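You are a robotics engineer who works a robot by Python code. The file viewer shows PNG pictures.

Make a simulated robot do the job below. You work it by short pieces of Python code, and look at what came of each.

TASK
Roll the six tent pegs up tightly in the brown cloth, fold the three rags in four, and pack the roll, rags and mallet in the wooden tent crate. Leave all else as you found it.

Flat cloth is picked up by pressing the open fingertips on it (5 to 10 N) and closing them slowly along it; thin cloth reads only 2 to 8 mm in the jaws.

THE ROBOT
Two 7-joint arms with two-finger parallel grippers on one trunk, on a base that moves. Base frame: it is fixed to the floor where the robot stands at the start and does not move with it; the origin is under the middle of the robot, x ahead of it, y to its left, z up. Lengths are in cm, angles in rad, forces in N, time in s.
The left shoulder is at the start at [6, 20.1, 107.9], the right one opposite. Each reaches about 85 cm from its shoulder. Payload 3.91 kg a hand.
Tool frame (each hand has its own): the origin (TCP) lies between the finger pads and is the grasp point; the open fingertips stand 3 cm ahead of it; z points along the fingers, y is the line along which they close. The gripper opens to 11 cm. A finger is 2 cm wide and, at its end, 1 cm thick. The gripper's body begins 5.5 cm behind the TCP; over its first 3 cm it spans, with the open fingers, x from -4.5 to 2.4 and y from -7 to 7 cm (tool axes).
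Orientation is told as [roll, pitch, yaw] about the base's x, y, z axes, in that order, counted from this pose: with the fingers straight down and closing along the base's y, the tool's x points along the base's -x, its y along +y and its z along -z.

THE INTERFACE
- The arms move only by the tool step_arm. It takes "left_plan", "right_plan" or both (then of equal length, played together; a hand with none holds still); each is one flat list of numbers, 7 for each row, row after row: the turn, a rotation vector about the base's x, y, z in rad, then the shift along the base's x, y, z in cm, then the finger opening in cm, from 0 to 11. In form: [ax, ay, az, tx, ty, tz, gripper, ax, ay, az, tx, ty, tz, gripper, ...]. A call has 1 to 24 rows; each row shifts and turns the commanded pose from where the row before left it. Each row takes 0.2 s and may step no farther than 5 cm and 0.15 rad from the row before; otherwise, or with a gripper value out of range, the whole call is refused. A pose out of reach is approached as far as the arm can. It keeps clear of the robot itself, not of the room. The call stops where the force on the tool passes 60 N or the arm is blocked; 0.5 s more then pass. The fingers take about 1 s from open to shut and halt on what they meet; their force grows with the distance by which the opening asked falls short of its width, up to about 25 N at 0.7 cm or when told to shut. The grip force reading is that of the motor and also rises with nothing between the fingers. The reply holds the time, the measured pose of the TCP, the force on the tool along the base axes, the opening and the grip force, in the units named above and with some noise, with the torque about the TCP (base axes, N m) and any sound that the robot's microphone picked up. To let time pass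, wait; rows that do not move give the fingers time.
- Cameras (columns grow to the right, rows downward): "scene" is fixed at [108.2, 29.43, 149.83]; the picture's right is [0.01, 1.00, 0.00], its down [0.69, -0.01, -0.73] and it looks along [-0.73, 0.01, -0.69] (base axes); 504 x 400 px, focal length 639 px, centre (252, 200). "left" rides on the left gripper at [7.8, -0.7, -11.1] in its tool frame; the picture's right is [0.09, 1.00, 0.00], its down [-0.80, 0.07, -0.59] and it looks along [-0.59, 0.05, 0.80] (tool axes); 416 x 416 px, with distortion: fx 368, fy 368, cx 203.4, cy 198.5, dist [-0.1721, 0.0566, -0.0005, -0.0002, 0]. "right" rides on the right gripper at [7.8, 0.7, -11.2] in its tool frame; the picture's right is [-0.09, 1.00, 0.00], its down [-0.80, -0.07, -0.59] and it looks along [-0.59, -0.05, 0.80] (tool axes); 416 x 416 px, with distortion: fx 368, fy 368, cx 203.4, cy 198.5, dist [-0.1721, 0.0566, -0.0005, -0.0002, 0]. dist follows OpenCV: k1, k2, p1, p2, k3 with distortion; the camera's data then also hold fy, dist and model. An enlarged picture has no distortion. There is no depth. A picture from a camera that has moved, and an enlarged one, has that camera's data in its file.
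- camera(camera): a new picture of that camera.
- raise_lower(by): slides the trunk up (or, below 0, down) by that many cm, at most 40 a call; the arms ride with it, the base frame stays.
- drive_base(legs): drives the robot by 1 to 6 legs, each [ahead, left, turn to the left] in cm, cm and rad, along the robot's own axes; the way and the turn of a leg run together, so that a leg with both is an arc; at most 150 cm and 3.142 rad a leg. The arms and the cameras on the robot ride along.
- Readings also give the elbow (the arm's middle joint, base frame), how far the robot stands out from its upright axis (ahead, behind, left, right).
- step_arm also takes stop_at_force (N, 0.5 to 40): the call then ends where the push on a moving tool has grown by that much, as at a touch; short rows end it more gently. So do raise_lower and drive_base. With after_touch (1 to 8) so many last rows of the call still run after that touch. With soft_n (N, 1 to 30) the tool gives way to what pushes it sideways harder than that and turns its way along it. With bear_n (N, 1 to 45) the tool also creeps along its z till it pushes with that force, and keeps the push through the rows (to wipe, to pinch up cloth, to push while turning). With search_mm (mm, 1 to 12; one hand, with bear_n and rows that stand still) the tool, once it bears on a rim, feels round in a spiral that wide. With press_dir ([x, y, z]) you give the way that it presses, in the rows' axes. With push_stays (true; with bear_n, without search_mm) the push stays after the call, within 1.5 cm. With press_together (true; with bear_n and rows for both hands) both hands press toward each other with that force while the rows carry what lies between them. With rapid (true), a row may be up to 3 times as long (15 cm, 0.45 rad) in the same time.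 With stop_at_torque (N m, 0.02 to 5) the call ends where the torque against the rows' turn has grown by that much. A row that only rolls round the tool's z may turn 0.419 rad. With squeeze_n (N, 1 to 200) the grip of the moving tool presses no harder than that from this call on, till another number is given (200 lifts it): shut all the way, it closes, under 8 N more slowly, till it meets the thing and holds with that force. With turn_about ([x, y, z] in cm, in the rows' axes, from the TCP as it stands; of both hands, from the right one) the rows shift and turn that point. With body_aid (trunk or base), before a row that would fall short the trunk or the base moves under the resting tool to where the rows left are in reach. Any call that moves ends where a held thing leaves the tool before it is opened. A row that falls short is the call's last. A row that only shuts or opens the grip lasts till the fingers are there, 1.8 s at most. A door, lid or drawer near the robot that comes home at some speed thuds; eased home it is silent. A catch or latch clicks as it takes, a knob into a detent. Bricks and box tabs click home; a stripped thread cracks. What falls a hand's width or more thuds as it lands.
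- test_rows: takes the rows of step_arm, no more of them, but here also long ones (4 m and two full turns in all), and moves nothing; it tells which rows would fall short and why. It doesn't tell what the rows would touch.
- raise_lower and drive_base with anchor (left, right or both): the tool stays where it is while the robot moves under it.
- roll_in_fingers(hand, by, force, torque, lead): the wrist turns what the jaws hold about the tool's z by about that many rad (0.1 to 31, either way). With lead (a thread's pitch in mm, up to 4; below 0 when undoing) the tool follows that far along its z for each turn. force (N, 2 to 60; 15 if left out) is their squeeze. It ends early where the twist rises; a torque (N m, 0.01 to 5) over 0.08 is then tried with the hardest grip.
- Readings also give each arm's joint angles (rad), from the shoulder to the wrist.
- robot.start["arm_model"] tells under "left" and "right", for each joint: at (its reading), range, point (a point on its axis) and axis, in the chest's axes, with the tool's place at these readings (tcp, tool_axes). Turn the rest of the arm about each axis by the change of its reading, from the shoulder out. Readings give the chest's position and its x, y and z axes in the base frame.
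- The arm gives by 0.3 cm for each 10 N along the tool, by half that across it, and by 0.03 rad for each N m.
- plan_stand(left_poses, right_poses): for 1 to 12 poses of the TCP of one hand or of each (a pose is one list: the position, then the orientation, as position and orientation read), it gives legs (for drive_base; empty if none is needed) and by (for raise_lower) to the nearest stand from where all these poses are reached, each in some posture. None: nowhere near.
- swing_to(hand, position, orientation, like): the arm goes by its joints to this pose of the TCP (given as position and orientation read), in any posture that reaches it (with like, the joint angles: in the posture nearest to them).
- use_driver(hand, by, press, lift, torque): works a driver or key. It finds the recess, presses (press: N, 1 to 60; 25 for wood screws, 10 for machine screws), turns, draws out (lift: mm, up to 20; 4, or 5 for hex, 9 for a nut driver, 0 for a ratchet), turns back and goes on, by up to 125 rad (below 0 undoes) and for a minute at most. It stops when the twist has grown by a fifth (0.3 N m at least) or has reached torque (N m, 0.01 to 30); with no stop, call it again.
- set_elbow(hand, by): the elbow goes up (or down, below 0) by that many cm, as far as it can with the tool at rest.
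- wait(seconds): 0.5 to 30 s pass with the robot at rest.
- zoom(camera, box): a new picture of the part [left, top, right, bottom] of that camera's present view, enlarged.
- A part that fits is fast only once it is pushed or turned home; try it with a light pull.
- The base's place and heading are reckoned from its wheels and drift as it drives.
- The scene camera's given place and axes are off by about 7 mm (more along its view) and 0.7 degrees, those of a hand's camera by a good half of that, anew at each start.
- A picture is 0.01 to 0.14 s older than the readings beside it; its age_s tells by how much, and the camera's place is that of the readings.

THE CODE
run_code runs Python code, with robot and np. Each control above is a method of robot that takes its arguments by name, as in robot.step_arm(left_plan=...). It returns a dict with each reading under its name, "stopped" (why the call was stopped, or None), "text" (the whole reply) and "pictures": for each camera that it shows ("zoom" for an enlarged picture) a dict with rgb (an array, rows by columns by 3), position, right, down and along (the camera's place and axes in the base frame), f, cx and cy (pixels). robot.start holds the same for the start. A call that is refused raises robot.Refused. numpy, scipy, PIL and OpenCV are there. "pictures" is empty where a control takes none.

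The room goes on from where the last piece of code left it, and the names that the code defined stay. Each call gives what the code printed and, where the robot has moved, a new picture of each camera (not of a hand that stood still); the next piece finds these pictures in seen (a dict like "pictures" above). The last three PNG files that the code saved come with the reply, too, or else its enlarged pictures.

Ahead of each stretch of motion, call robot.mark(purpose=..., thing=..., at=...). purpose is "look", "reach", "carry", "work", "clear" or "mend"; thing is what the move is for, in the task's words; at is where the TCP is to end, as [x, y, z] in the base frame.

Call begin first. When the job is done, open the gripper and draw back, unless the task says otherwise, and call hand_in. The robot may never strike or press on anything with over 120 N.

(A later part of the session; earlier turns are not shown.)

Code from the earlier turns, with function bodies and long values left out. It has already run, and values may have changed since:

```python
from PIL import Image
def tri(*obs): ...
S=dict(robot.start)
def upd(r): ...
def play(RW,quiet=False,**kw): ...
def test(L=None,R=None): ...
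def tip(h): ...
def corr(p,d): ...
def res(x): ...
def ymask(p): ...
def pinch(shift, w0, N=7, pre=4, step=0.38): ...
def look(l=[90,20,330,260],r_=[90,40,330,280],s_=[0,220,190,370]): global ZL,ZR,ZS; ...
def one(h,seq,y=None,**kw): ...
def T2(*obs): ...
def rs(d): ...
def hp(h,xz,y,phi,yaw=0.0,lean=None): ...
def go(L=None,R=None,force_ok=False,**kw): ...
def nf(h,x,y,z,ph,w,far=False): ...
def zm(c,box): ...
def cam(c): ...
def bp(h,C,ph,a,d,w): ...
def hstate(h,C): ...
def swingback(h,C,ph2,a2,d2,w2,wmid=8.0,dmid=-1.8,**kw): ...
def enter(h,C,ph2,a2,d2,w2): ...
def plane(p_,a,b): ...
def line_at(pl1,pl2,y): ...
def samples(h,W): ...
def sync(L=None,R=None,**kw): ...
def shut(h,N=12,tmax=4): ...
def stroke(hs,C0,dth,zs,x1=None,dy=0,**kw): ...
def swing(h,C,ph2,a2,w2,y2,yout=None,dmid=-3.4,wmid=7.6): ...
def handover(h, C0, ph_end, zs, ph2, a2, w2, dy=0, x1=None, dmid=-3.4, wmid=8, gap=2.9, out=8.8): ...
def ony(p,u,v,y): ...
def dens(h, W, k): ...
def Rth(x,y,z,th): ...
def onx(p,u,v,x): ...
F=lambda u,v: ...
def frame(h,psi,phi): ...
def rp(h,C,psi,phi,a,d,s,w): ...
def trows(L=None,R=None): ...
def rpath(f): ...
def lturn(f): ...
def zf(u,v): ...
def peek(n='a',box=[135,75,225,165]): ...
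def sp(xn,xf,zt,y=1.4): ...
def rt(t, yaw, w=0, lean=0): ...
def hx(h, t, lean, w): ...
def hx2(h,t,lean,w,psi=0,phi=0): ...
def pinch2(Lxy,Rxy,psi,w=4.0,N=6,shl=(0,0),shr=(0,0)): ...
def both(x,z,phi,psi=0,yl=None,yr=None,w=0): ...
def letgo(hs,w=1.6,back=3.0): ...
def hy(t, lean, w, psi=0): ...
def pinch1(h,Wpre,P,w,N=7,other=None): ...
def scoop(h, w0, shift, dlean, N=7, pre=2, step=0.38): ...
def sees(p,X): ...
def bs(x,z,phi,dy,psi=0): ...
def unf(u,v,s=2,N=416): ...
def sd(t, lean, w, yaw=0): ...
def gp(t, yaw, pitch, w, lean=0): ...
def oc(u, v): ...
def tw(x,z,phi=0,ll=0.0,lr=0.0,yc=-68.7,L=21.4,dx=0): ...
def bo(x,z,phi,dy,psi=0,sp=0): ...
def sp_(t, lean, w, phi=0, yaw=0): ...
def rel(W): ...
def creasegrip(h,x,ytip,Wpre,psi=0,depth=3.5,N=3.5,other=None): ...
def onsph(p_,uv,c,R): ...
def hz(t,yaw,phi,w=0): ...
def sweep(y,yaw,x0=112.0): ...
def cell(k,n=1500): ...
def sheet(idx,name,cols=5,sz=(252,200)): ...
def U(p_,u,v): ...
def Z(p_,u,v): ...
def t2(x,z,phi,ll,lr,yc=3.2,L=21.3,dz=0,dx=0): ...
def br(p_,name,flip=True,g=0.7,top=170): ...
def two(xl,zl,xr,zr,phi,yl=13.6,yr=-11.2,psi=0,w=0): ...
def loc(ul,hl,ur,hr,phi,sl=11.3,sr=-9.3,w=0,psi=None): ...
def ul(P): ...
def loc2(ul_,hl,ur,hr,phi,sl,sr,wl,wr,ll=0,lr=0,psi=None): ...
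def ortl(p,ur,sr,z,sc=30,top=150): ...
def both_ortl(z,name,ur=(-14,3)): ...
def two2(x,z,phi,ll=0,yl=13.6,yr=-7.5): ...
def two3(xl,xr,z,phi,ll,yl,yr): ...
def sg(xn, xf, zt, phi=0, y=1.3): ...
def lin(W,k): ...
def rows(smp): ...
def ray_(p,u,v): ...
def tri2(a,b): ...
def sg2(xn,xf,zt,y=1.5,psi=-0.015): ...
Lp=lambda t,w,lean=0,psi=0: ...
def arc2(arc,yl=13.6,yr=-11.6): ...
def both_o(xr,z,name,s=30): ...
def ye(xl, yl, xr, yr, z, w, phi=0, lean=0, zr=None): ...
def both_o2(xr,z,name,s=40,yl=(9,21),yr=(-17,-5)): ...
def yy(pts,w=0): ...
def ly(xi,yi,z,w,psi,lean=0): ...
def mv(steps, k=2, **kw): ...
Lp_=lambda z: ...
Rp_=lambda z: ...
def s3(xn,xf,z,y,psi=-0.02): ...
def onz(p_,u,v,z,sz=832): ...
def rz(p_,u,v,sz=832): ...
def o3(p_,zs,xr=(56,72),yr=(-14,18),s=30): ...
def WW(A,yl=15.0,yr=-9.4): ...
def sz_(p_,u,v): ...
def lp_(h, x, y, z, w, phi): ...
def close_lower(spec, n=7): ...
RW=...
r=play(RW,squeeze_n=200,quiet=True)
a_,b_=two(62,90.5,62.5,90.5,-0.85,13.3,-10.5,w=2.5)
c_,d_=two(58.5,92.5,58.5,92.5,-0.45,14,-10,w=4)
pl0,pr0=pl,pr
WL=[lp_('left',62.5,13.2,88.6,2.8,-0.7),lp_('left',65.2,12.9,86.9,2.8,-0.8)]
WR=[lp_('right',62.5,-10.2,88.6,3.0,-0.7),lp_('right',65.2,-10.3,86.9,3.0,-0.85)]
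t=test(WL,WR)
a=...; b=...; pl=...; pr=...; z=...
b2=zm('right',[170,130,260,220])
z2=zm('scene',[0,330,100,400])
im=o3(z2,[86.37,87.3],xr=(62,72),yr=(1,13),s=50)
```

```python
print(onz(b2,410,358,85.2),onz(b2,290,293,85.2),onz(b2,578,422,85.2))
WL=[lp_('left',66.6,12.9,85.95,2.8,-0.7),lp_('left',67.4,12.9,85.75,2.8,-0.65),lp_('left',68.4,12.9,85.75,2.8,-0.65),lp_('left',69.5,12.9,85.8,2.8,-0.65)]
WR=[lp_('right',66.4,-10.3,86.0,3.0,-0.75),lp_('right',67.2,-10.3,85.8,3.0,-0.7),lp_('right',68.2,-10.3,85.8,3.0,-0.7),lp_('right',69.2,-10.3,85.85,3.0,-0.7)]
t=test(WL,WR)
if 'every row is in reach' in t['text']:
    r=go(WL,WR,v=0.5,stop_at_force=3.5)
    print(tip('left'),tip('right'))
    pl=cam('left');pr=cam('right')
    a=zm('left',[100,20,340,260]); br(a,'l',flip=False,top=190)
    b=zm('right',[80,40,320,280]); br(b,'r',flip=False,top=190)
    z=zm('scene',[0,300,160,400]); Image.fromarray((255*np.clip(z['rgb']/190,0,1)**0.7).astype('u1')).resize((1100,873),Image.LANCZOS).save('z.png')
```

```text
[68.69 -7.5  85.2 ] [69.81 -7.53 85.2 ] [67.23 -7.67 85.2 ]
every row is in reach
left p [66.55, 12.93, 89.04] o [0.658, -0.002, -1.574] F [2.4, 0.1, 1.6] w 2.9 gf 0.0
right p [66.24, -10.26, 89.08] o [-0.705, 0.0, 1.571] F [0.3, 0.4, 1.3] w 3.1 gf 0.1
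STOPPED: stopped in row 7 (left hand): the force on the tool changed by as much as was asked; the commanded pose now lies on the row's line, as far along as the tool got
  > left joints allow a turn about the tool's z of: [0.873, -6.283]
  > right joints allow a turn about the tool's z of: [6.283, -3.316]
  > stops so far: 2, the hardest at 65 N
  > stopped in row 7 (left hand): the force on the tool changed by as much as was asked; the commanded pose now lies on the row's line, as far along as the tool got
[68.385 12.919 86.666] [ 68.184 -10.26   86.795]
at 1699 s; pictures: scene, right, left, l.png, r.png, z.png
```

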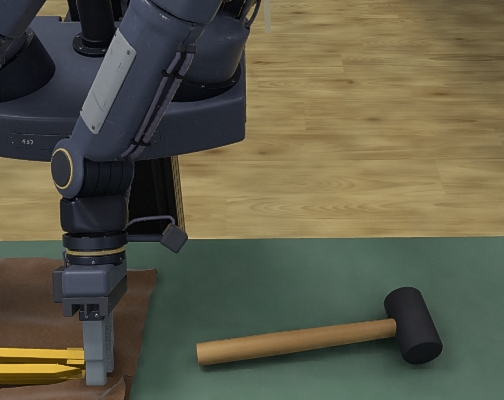

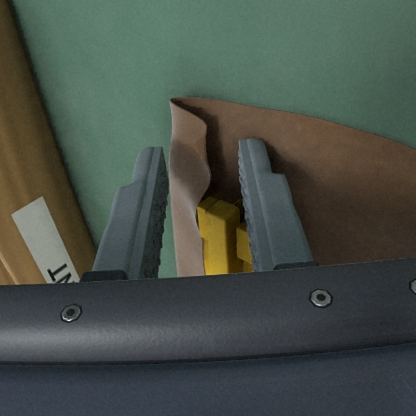

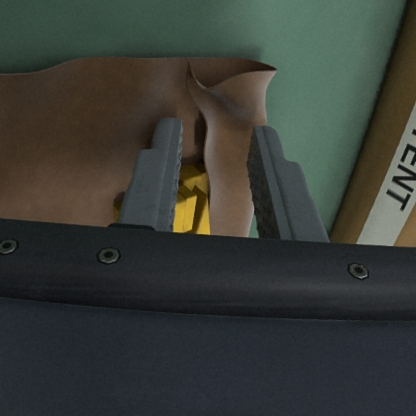

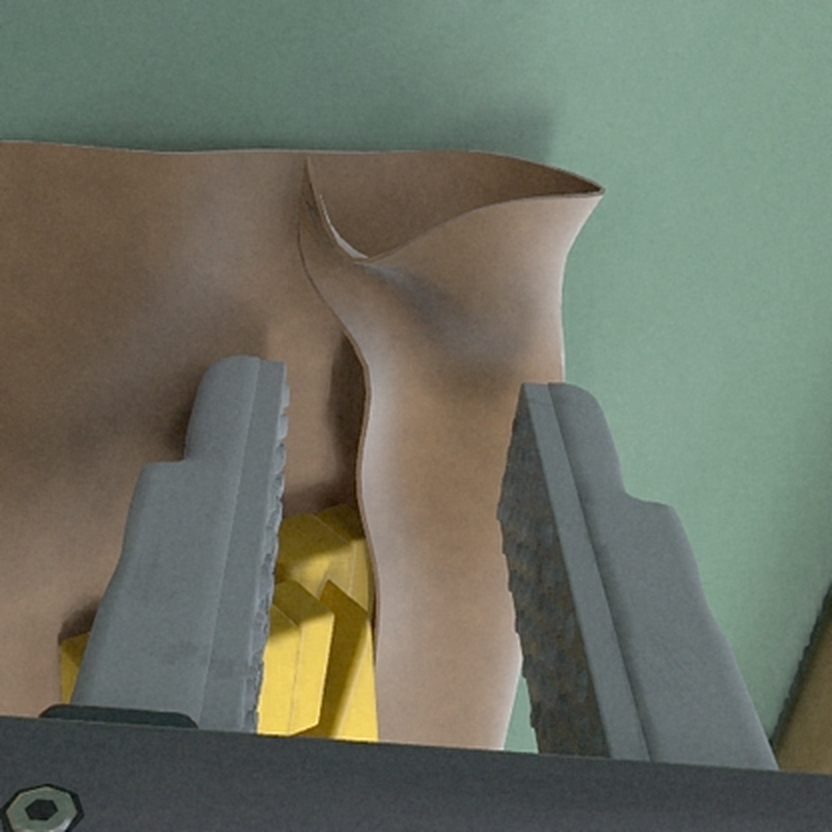

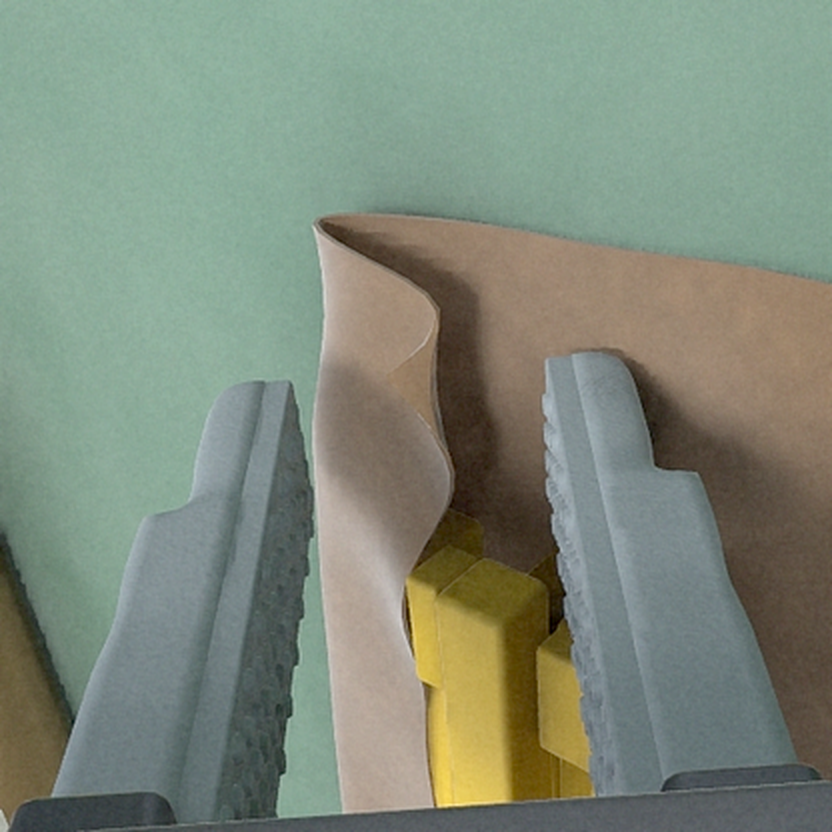

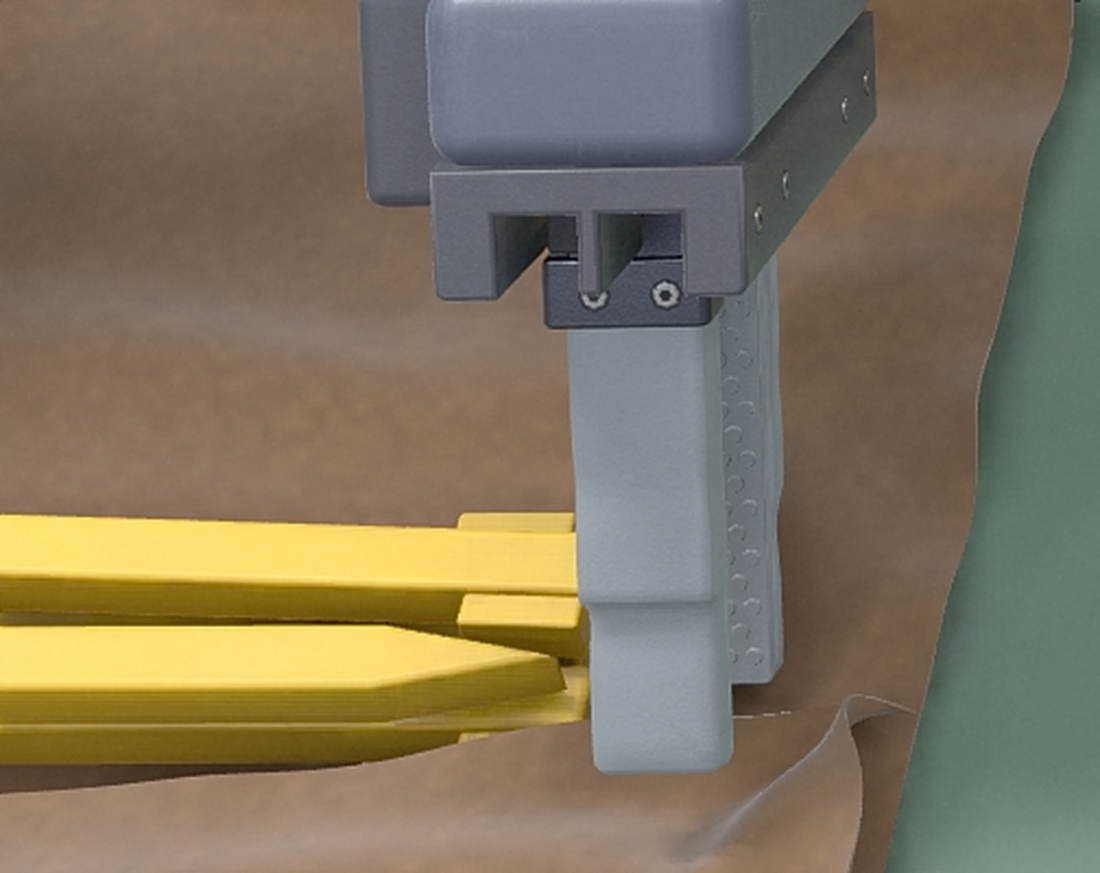

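```python
WL=[lp_('left',67.3,12.9,86.0,2.8,-0.66),lp_('left',68.4,12.8,85.93,2.8,-0.66),lp_('left',69.5,12.8,85.95,2.8,-0.66)]
WR=[lp_('right',67.1,-10.3,86.0,3.0,-0.7),lp_('right',68.2,-10.3,85.97,3.0,-0.7),lp_('right',69.2,-10.3,86.0,3.0,-0.7)]
r=go(WL,WR,v=0.4,stop_at_force=4)
print(tip('left'),tip('right'))
pl=cam('left');pr=cam('right')
a=zm('left',[100,20,340,260]); br(a,'l',flip=False,top=190)
b=zm('right',[80,40,320,280]); br(b,'r',flip=False,top=190)
z=zm('scene',[0,300,160,400]); Image.fromarray((255*np.clip(z['rgb']/190,0,1)**0.7).astype('u1')).resize((1100,873),Image.LANCZOS).save('z.png')
```

```text
left p [68.74, 12.77, 89.1] o [0.654, 0.003, -1.567] F [2.3, 0.3, -0.6] w 2.93 gf 0.0
right p [68.43, -10.31, 89.19] o [-0.696, 0.0, 1.569] F [0.0, 0.0, -0.9] w 3.13 gf 0.0
  > left joints allow a turn about the tool's z of: [0.873, -6.283]
  > right joints allow a turn about the tool's z of: [6.283, -3.316]
  > stops so far: 2, the hardest at 65 N
[70.565 12.784 86.719] [ 70.353 -10.313  86.888]
at 1702 s; pictures: scene, right, left, l.png, r.png, z.png
```

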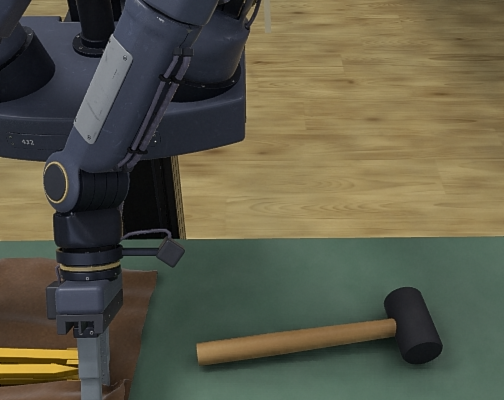

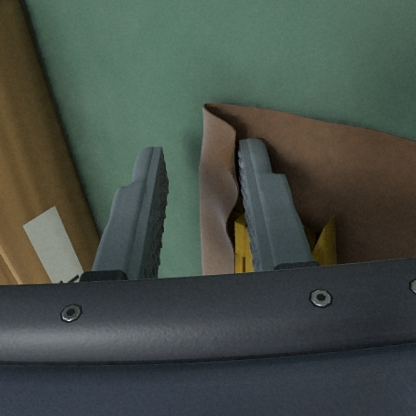

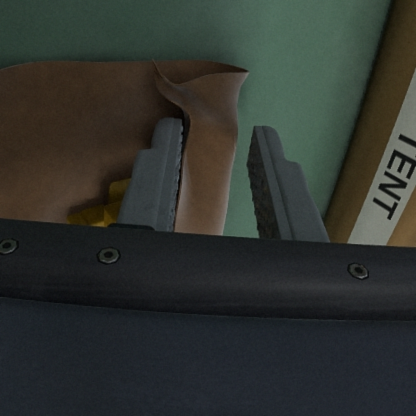

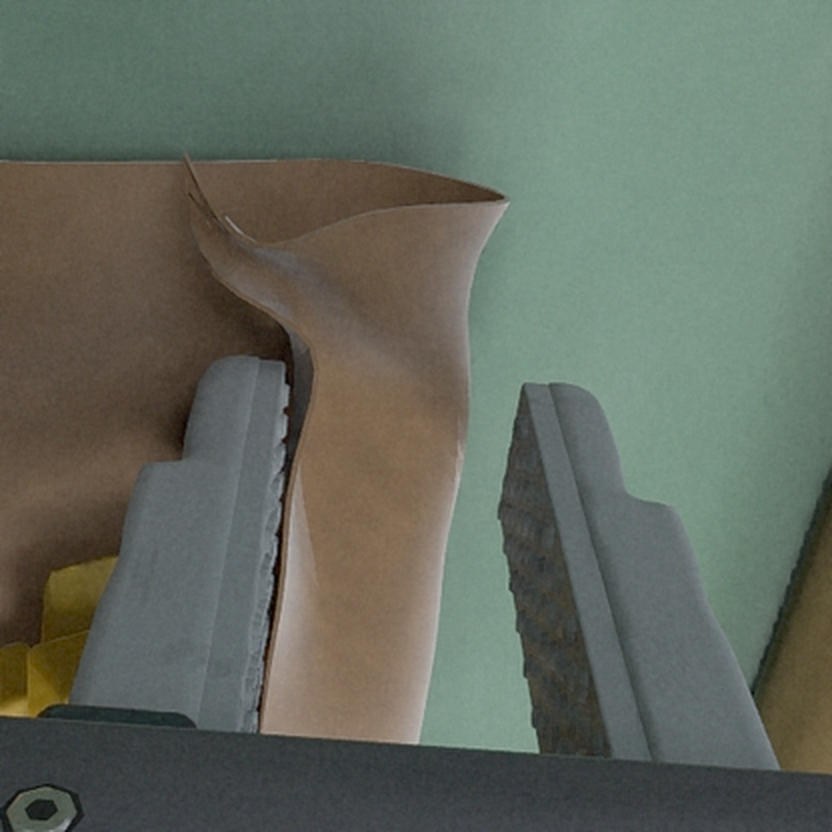

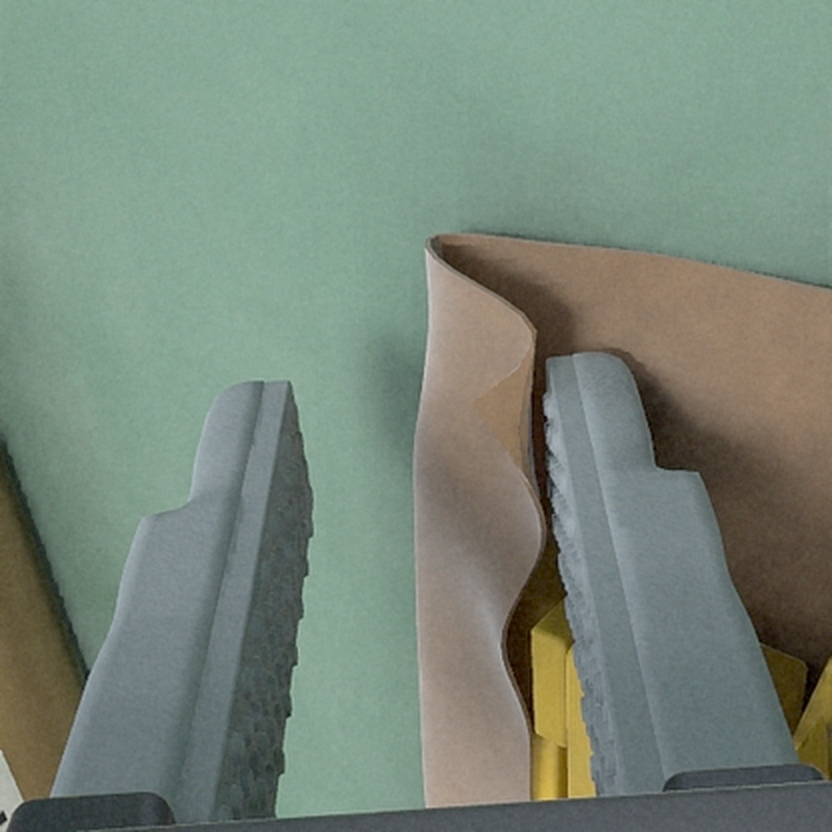

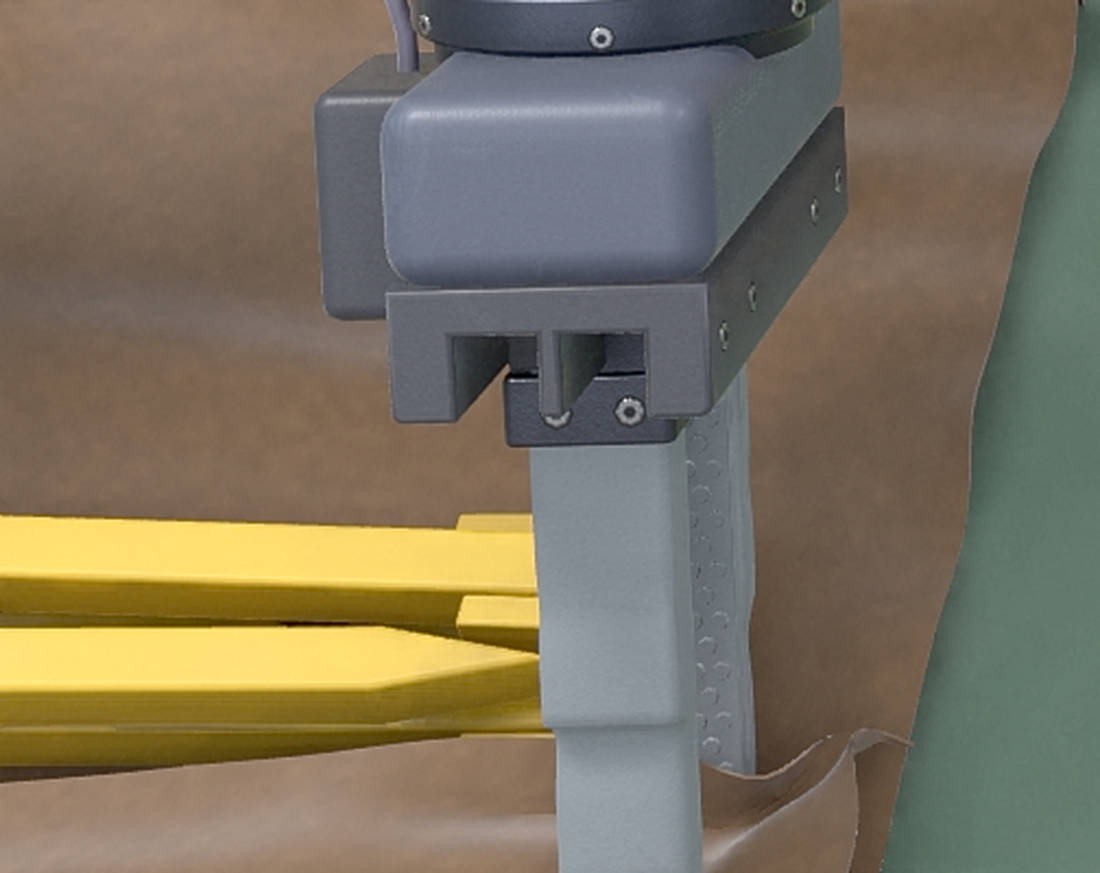

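```python
def close_lower(spec,n=7,f=1.0):
    RW={}
    for h,(w0,ph) in spec.items():
        nv=np.array([np.cos(ph)*f,0,np.sin(-ph)])
        ws=list(np.linspace(w0,0,n+1)[1:])+[0,0]
        RW[h]=[[0,0,0,*(-nv*w0/2/n*(1 if 1<=i<=n else 0)),w_] for i,w_ in enumerate(ws)]
    return play(RW,squeeze_n=200)
robot.mark(purpose='mend',thing='brown cloth',at=[66,13,91])
r=close_lower({'left':(2.85,-0.66),'right':(3.05,-0.7)},f=0.75)
if min(S['left_grasp_force'],S['right_grasp_force'])<12: r=play({'left':[[0]*7],'right':[[0]*7]},squeeze_n=20)
print(tip('left'),tip('right'))
if min(S['left_gripper_width'],S['right_gripper_width'])>0.1:
    WL,WR=[],[]
    for xl,zl,xr,zr,ph,yl,yr in [(70.0,87.3,69.6,87.1,-0.72,12.8,-10.3),(69.6,89.0,69.2,88.4,-0.8,12.95,-10.4),(68.4,89.9,68.5,89.1,-0.9,13.1,-10.55)]:
        a_,b_=two(xl,zl,xr,zr,ph,yl,yr);WL.append(a_);WR.append(b_)
    r=play({'left':dens('left',WL,3),'right':dens('right',WR,3)})
pl=cam('left');pr=cam('right')
a=zm('left',[100,20,340,260]); br(a,'l',flip=False,top=190)
b=zm('right',[130,60,350,280]); br(b,'r',flip=False,top=150)
z=zm('scene',[0,300,160,400]); Image.fromarray((255*np.clip(z['rgb']/190,0,1)**0.7).astype('u1')).resize((1100,873),Image.LANCZOS).save('z.png')
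```

```text
left p [67.85, 12.79, 88.34] o [0.658, 0.0, -1.567] F [2.8, 0.4, -0.7] w 0.17 gf 25.4
right p [67.61, -10.26, 88.19] o [-0.695, 0.002, 1.569] F [0.3, 0.4, -0.7] w 0.23 gf 3.1
  > left joints allow a turn about the tool's z of: [0.873, -6.283]
  > right joints allow a turn about the tool's z of: [6.283, -3.316]
  > stops so far: 2, the hardest at 65 N
left p [67.85, 12.79, 88.35] o [0.658, 0.0, -1.567] F [2.7, 0.4, -0.7] w 0.17 gf 24.5
right p [67.6, -10.23, 88.23] o [-0.695, 0.002, 1.569] F [0.3, 0.1, -0.3] w 0.17 gf 24.9
  > left joints allow a turn about the tool's z of: [0.873, -6.283]
  > right joints allow a turn about the tool's z of: [6.283, -3.316]
  > stops so far: 2, the hardest at 65 N
[69.685 12.797 85.976] [ 69.521 -10.238  85.926]
left p [66.06, 13.02, 91.73] o [0.897, 0.0, -1.569] F [3.1, 0.4, -1.3] w 0.17 gf 24.9
right p [66.12, -10.56, 90.99] o [-0.901, 0.0, 1.569] F [0.6, 0.7, -0.5] w 0.17 gf 25.0
  > left joints allow a turn about the tool's z of: [0.873, -6.283]
  > right joints allow a turn about the tool's z of: [6.283, -3.142]
  > stops so far: 2, the hardest at 65 N
at 1707 s; pictures: scene, right, left, l.png, r.png, z.png
```

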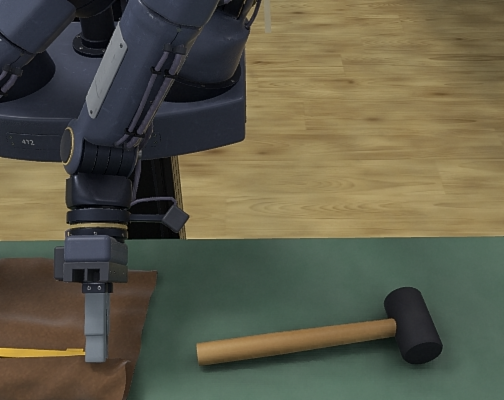

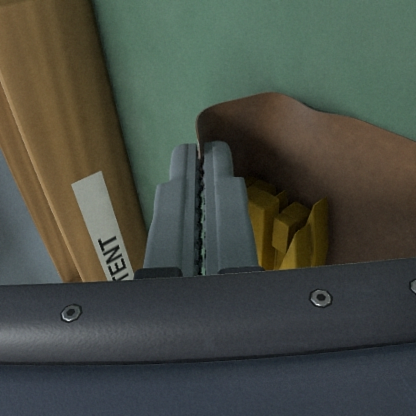

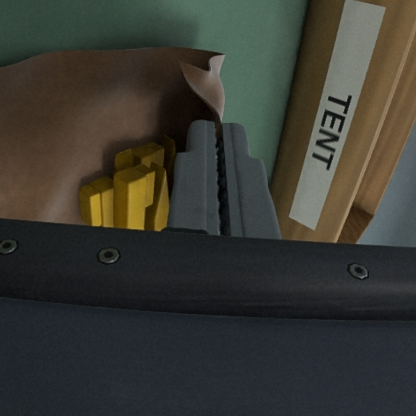

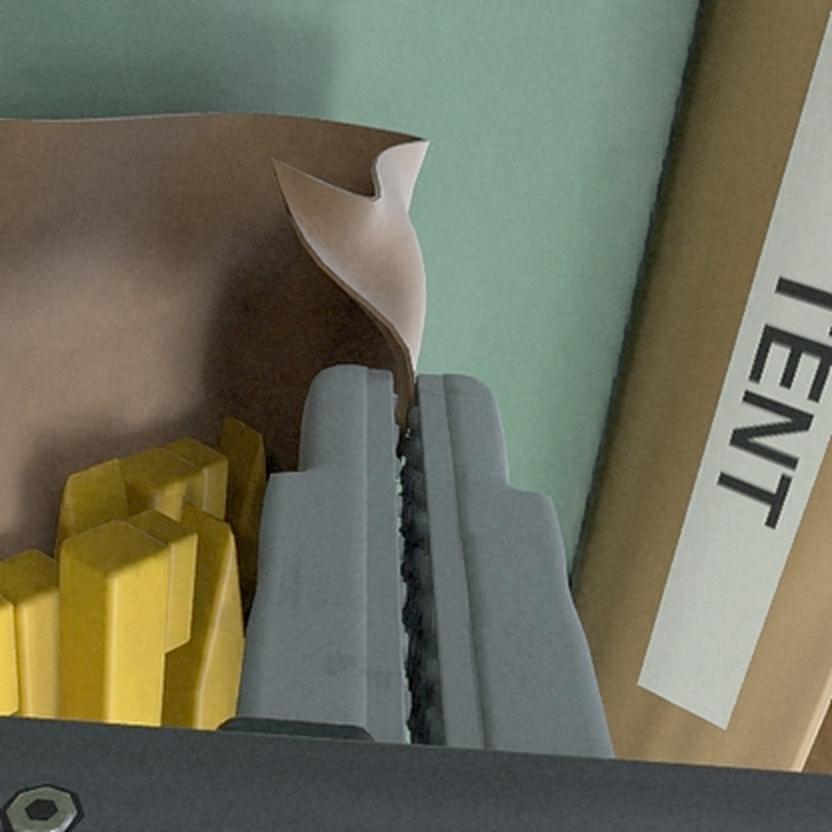

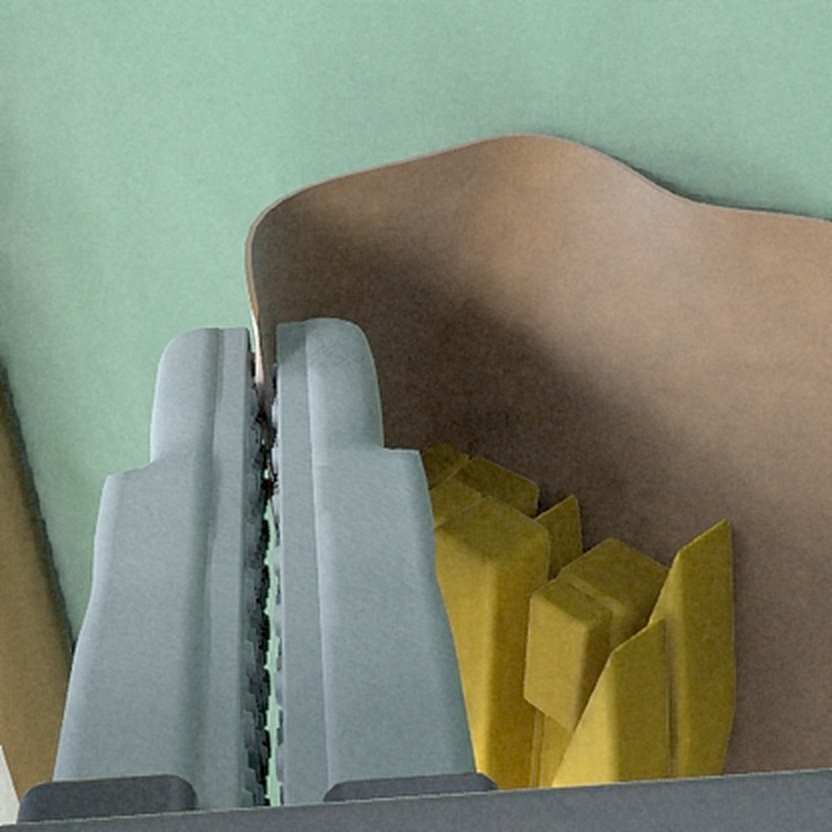

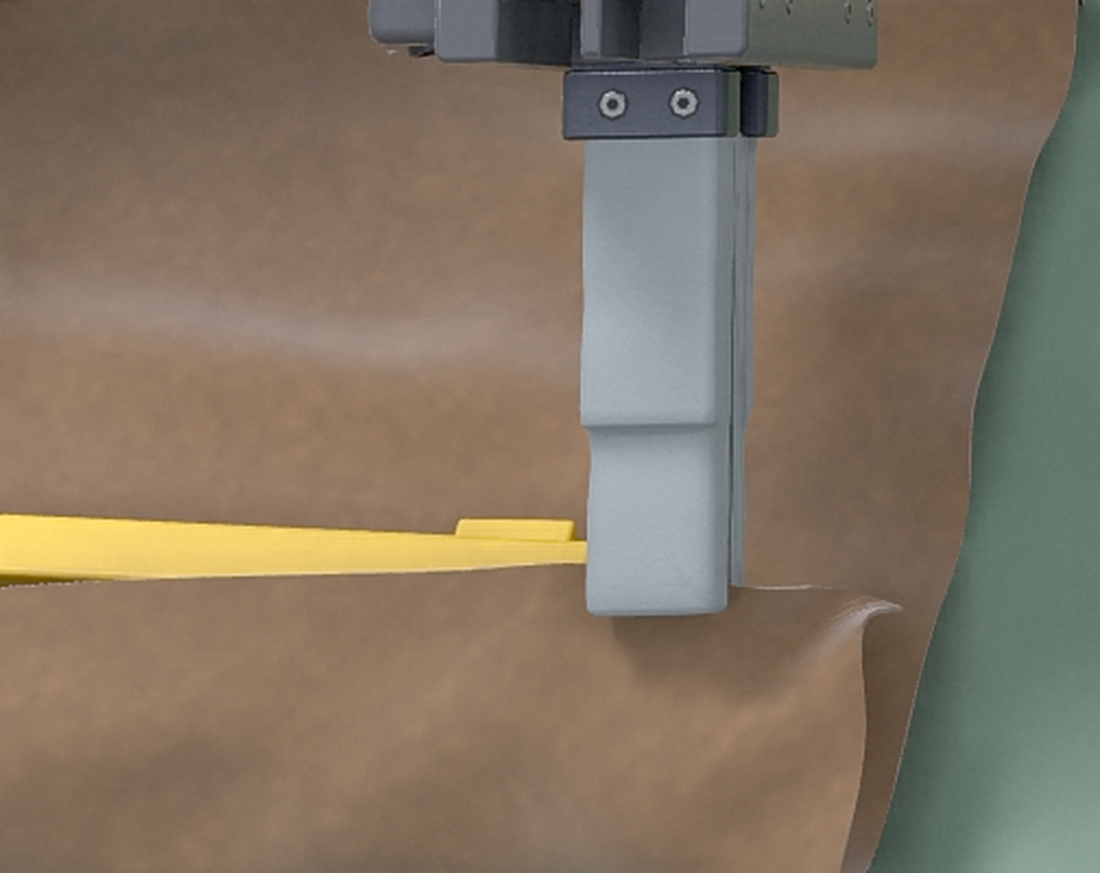

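```python
WL,WR=[],[]
for xl,zl,xr,zr,ph,yl,yr in [(67.2,89.8,67.5,89.2,-0.95,13.1,-10.55),(66.0,89.4,66.5,89.1,-1.0,13.1,-10.55),(65.2,88.9,65.7,88.8,-1.05,13.1,-10.55)]:
    a_,b_=two(xl,zl,xr,zr,ph,yl,yr);WL.append(a_);WR.append(b_)
t=test(WL,WR)
if 'every row is in reach' in t['text']:
    r=play({'left':dens('left',WL,3),'right':dens('right',WR,3)})
    pl=cam('left');pr=cam('right')
    a=zm('left',[100,20,340,260]); br(a,'l',flip=False,top=190)
    b=zm('right',[130,60,350,280]); br(b,'r',flip=False,top=150)
    z=zm('scene',[0,300,160,400]); Image.fromarray((255*np.clip(z['rgb']/190,0,1)**0.7).astype('u1')).resize((1100,873),Image.LANCZOS).save('z.png')
```

```text
every row is in reach
left p [62.61, 13.08, 90.47] o [1.049, 0.002, -1.571] F [3.7, -0.2, -1.5] w 0.17 gf 24.6
right p [63.1, -10.52, 90.33] o [-1.052, 0.0, 1.571] F [0.1, 0.1, -0.7] w 0.17 gf 25.2
  > left joints allow a turn about the tool's z of: [0.349, -6.283]
  > right joints allow a turn about the tool's z of: [6.283, -0.698]
  > stops so far: 2, the hardest at 65 N
at 1709 s; pictures: scene, right, left, l.png, r.png, z.png
```

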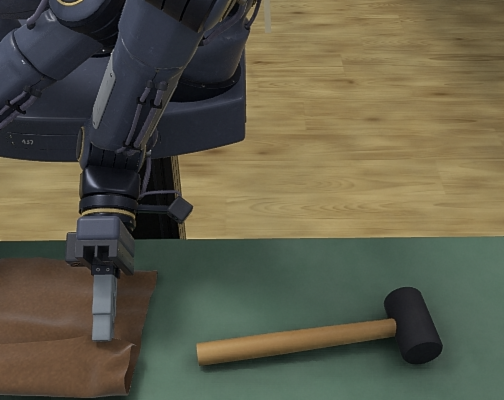

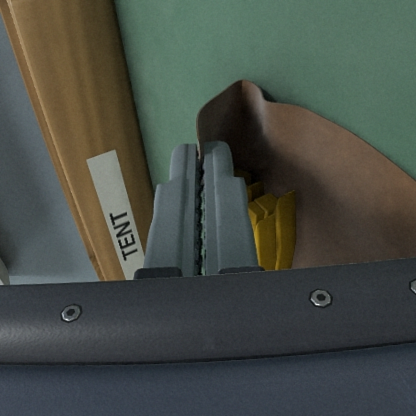

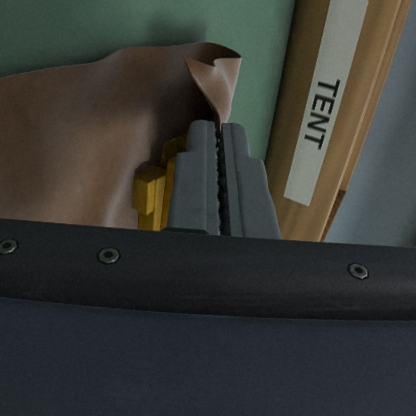

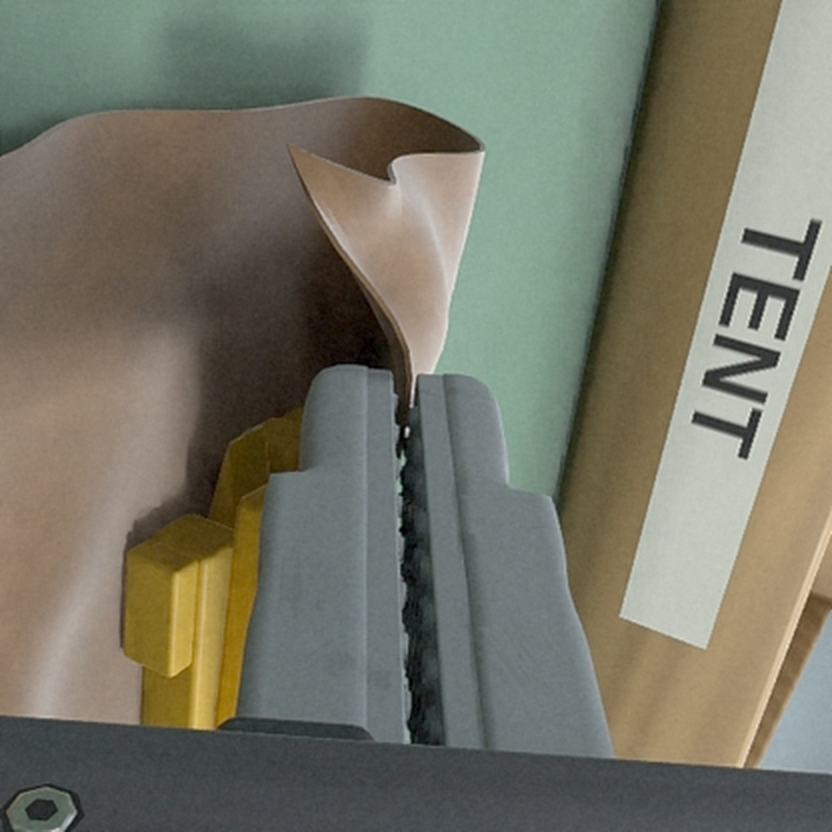

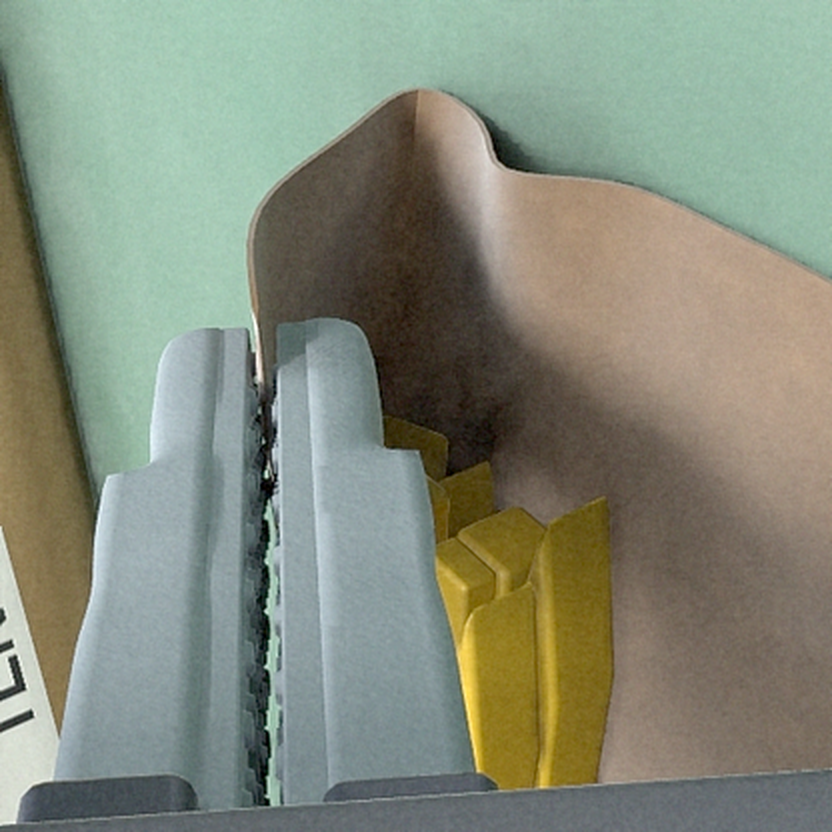

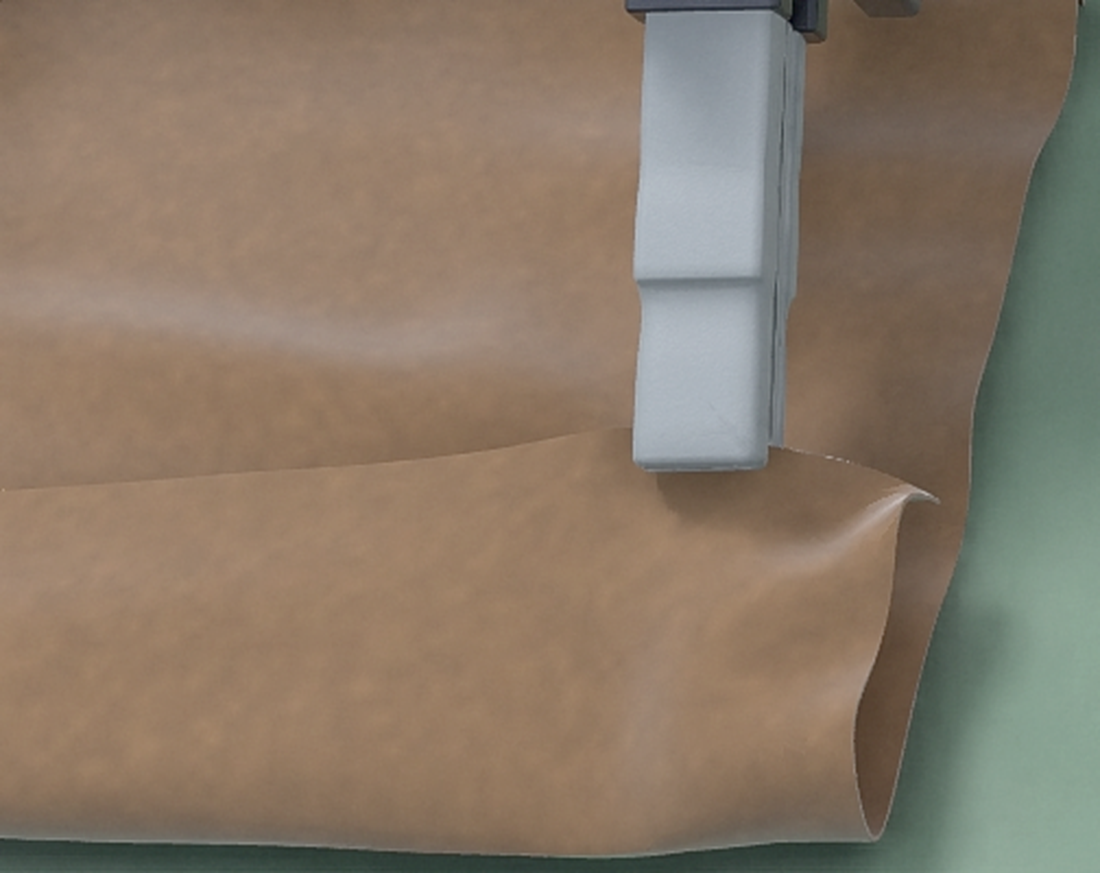

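```python
print('A tip',onz(b,607,497,85.2),'A shoulder',onz(b,613,680,85.2),'B near-bottom',onz(b,545,525,86.37),'C tip',onz(b,488,462,85.2),'F',onz(b,447,437,85.2),onz(b,447,437,85.8))
print('A lug L',onz(a,125,552,85.2),onz(a,142,720,85.2))
im=o3(z,[86.0,88.5],xr=(60,74),yr=(0,18),s=36)
Image.fromarray((255*np.clip(im/150,0,1)**0.7).astype('u1')).save('o2.png')
```

```text
A tip [63.73 -8.46 85.2 ] A shoulder [63.36 -5.51 85.2 ] B near-bottom [63.54 -8.65 86.37] C tip [66.23 -7.66 85.2 ] F [67.25 -7.57 85.2 ] [66.4  -8.25 85.8 ]
A lug L [63.96 10.36 85.2 ] [64.25  6.77 85.2 ]
at 1709 s; pictures: o2.png
```

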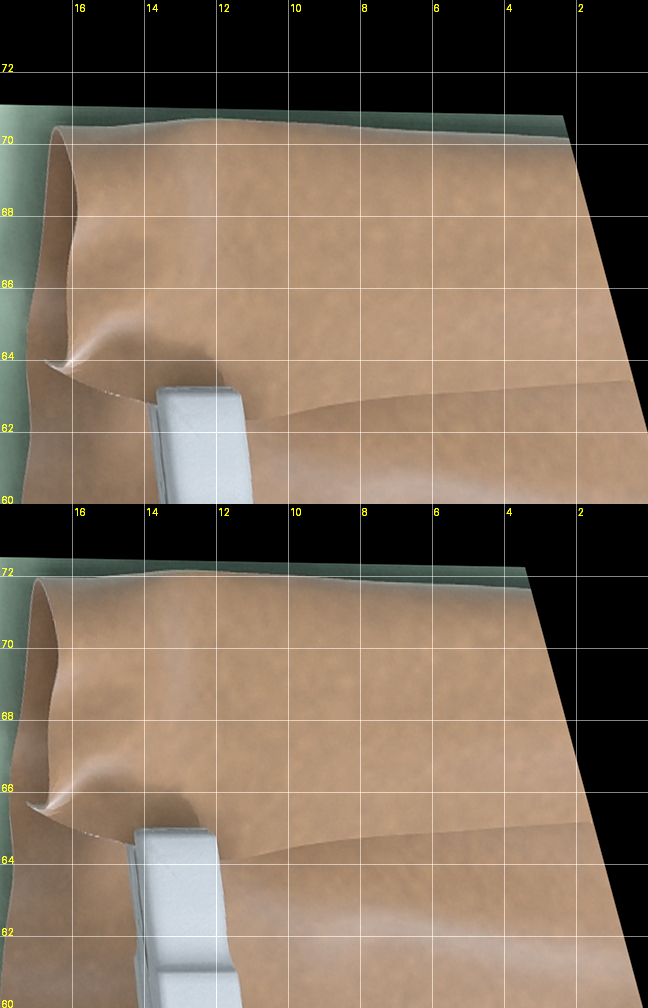

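```python
WL,WR=[],[]
for xl,zl,xr,zr,ph,yl,yr in [(64.5,88.5,65.3,88.4,-1.09,13.1,-10.55),(64.0,87.95,65.0,87.9,-1.12,13.1,-10.55)]:
    a_,b_=two(xl,zl,xr,zr,ph,yl,yr);WL.append(a_);WR.append(b_)
t=test(WL,WR)
if 'every row is in reach' in t['text']:
    r=play({'left':dens('left',WL,3),'right':dens('right',WR,3)})
    r=upd(robot.wait(seconds=20))
    pl=cam('left');pr=cam('right')
    a=zm('left',[100,20,340,260]); br(a,'l',flip=False,top=190)
    b=zm('right',[130,60,350,280]); br(b,'r',flip=False,top=150)
    z=zm('scene',[0,300,160,400]); Image.fromarray((255*np.clip(z['rgb']/190,0,1)**0.7).astype('u1')).resize((1100,873),Image.LANCZOS).save('z.png')
```

```text
every row is in reach
left p [61.35, 13.17, 89.24] o [1.117, -0.002, -1.569] F [3.7, -0.4, -1.6] w 0.17 gf 24.8
right p [62.42, -10.59, 89.2] o [-1.117, 0.0, 1.573] F [0.5, 0.2, -0.3] w 0.17 gf 24.7
  > left joints allow a turn about the tool's z of: [0.0, -6.283]
  > right joints allow a turn about the tool's z of: [6.283, -2.793]
  > stops so far: 2, the hardest at 65 N
at 1731 s; pictures: scene, right, left, l.png, r.png, z.png
```

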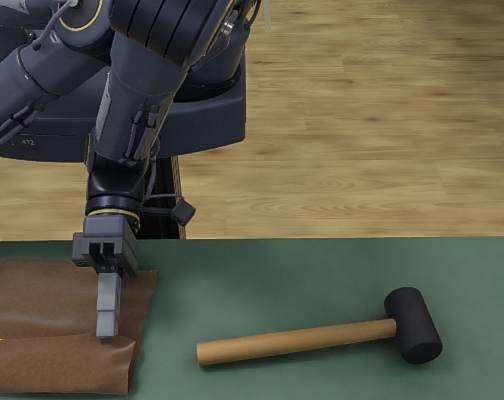

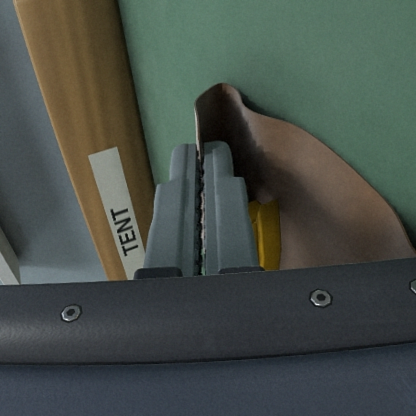

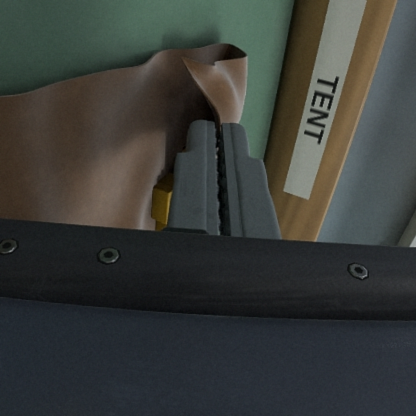

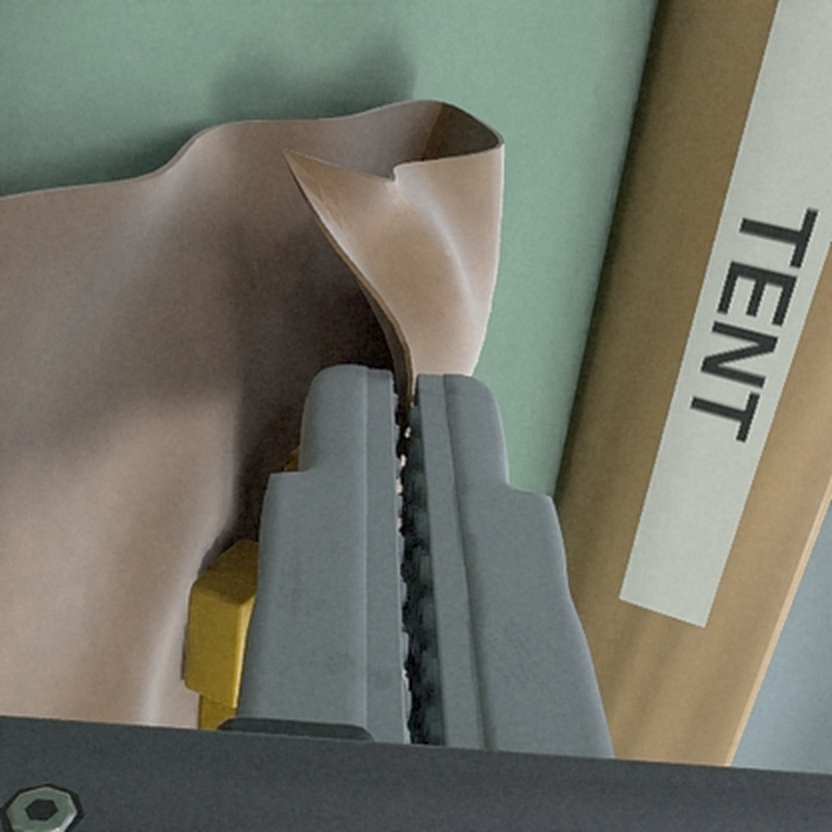

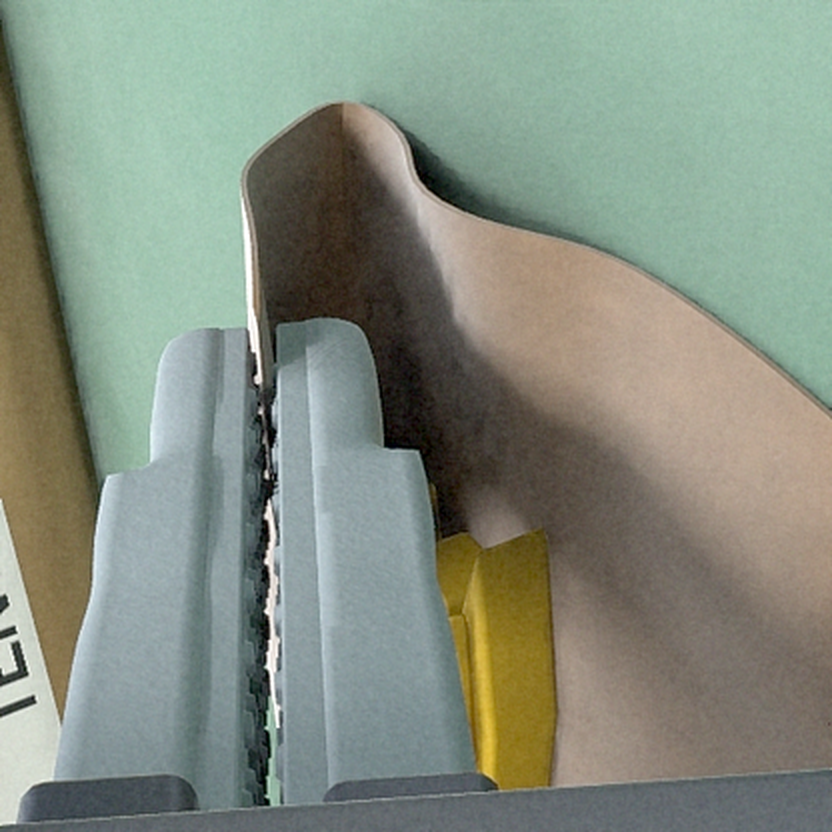

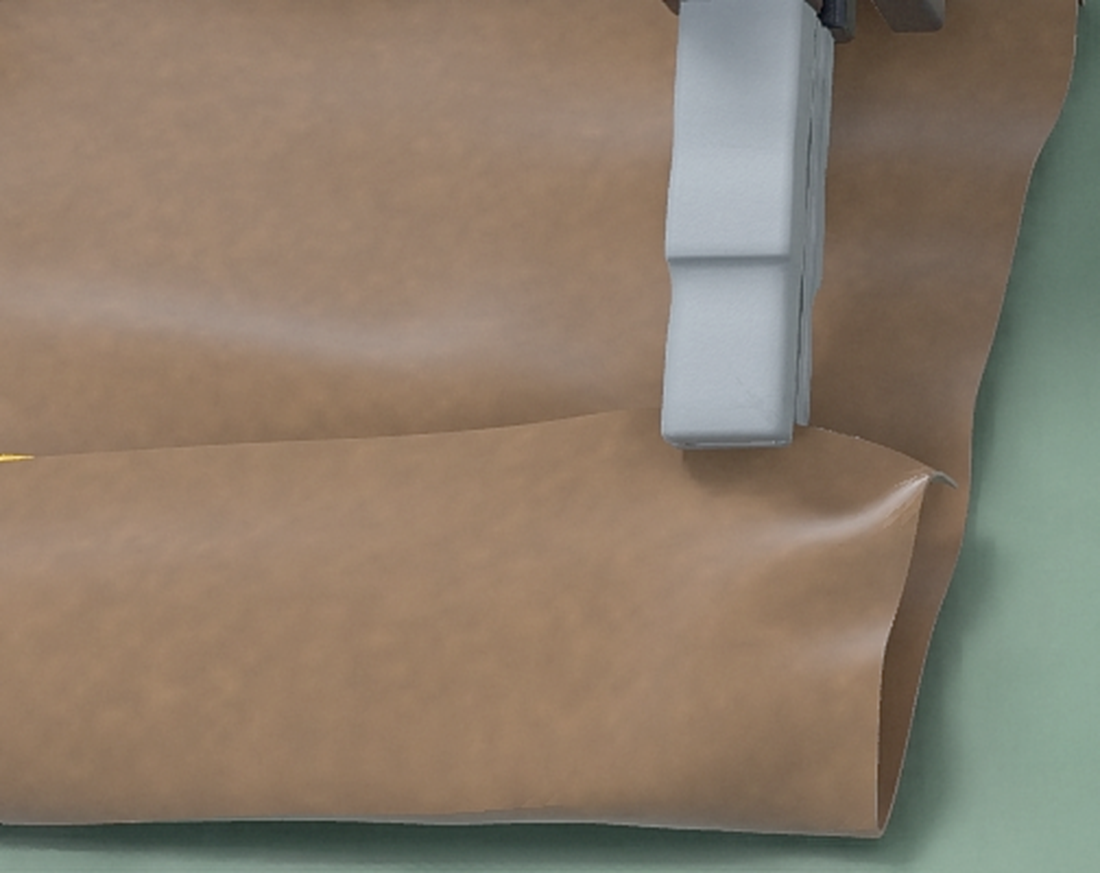

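```python
robot.mark(purpose='clear',thing='brown cloth',at=[61,-10.5,89.5])
r=play({'right':[[0,0,0,0,0,0,1.0],[0,0,0,0,0,0,1.5],[0,0,0,-0.5,0,0.0,1.5],[0,0,0,-0.8,0,0.1,1.5],[0,0,0,-0.6,0,0.2,1.5]]},squeeze_n=200)
r=upd(robot.wait(seconds=1))
pl=cam('left');pr=cam('right')
b=zm('right',[130,60,350,280]); br(b,'r',flip=False,top=150)
z=zm('scene',[0,300,160,400]); Image.fromarray((255*np.clip(z['rgb']/190,0,1)**0.7).astype('u1')).resize((1100,873),Image.LANCZOS).save('z.png')
```

```text
right p [60.44, -10.55, 89.5] o [-1.115, -0.007, 1.573] F [0.2, 0.3, -0.4] w 1.45 gf 0.0
  > right joints allow a turn about the tool's z of: [6.283, -0.524]
  > stops so far: 2, the hardest at 65 N
at 1734 s; pictures: scene, right, r.png, z.png
```

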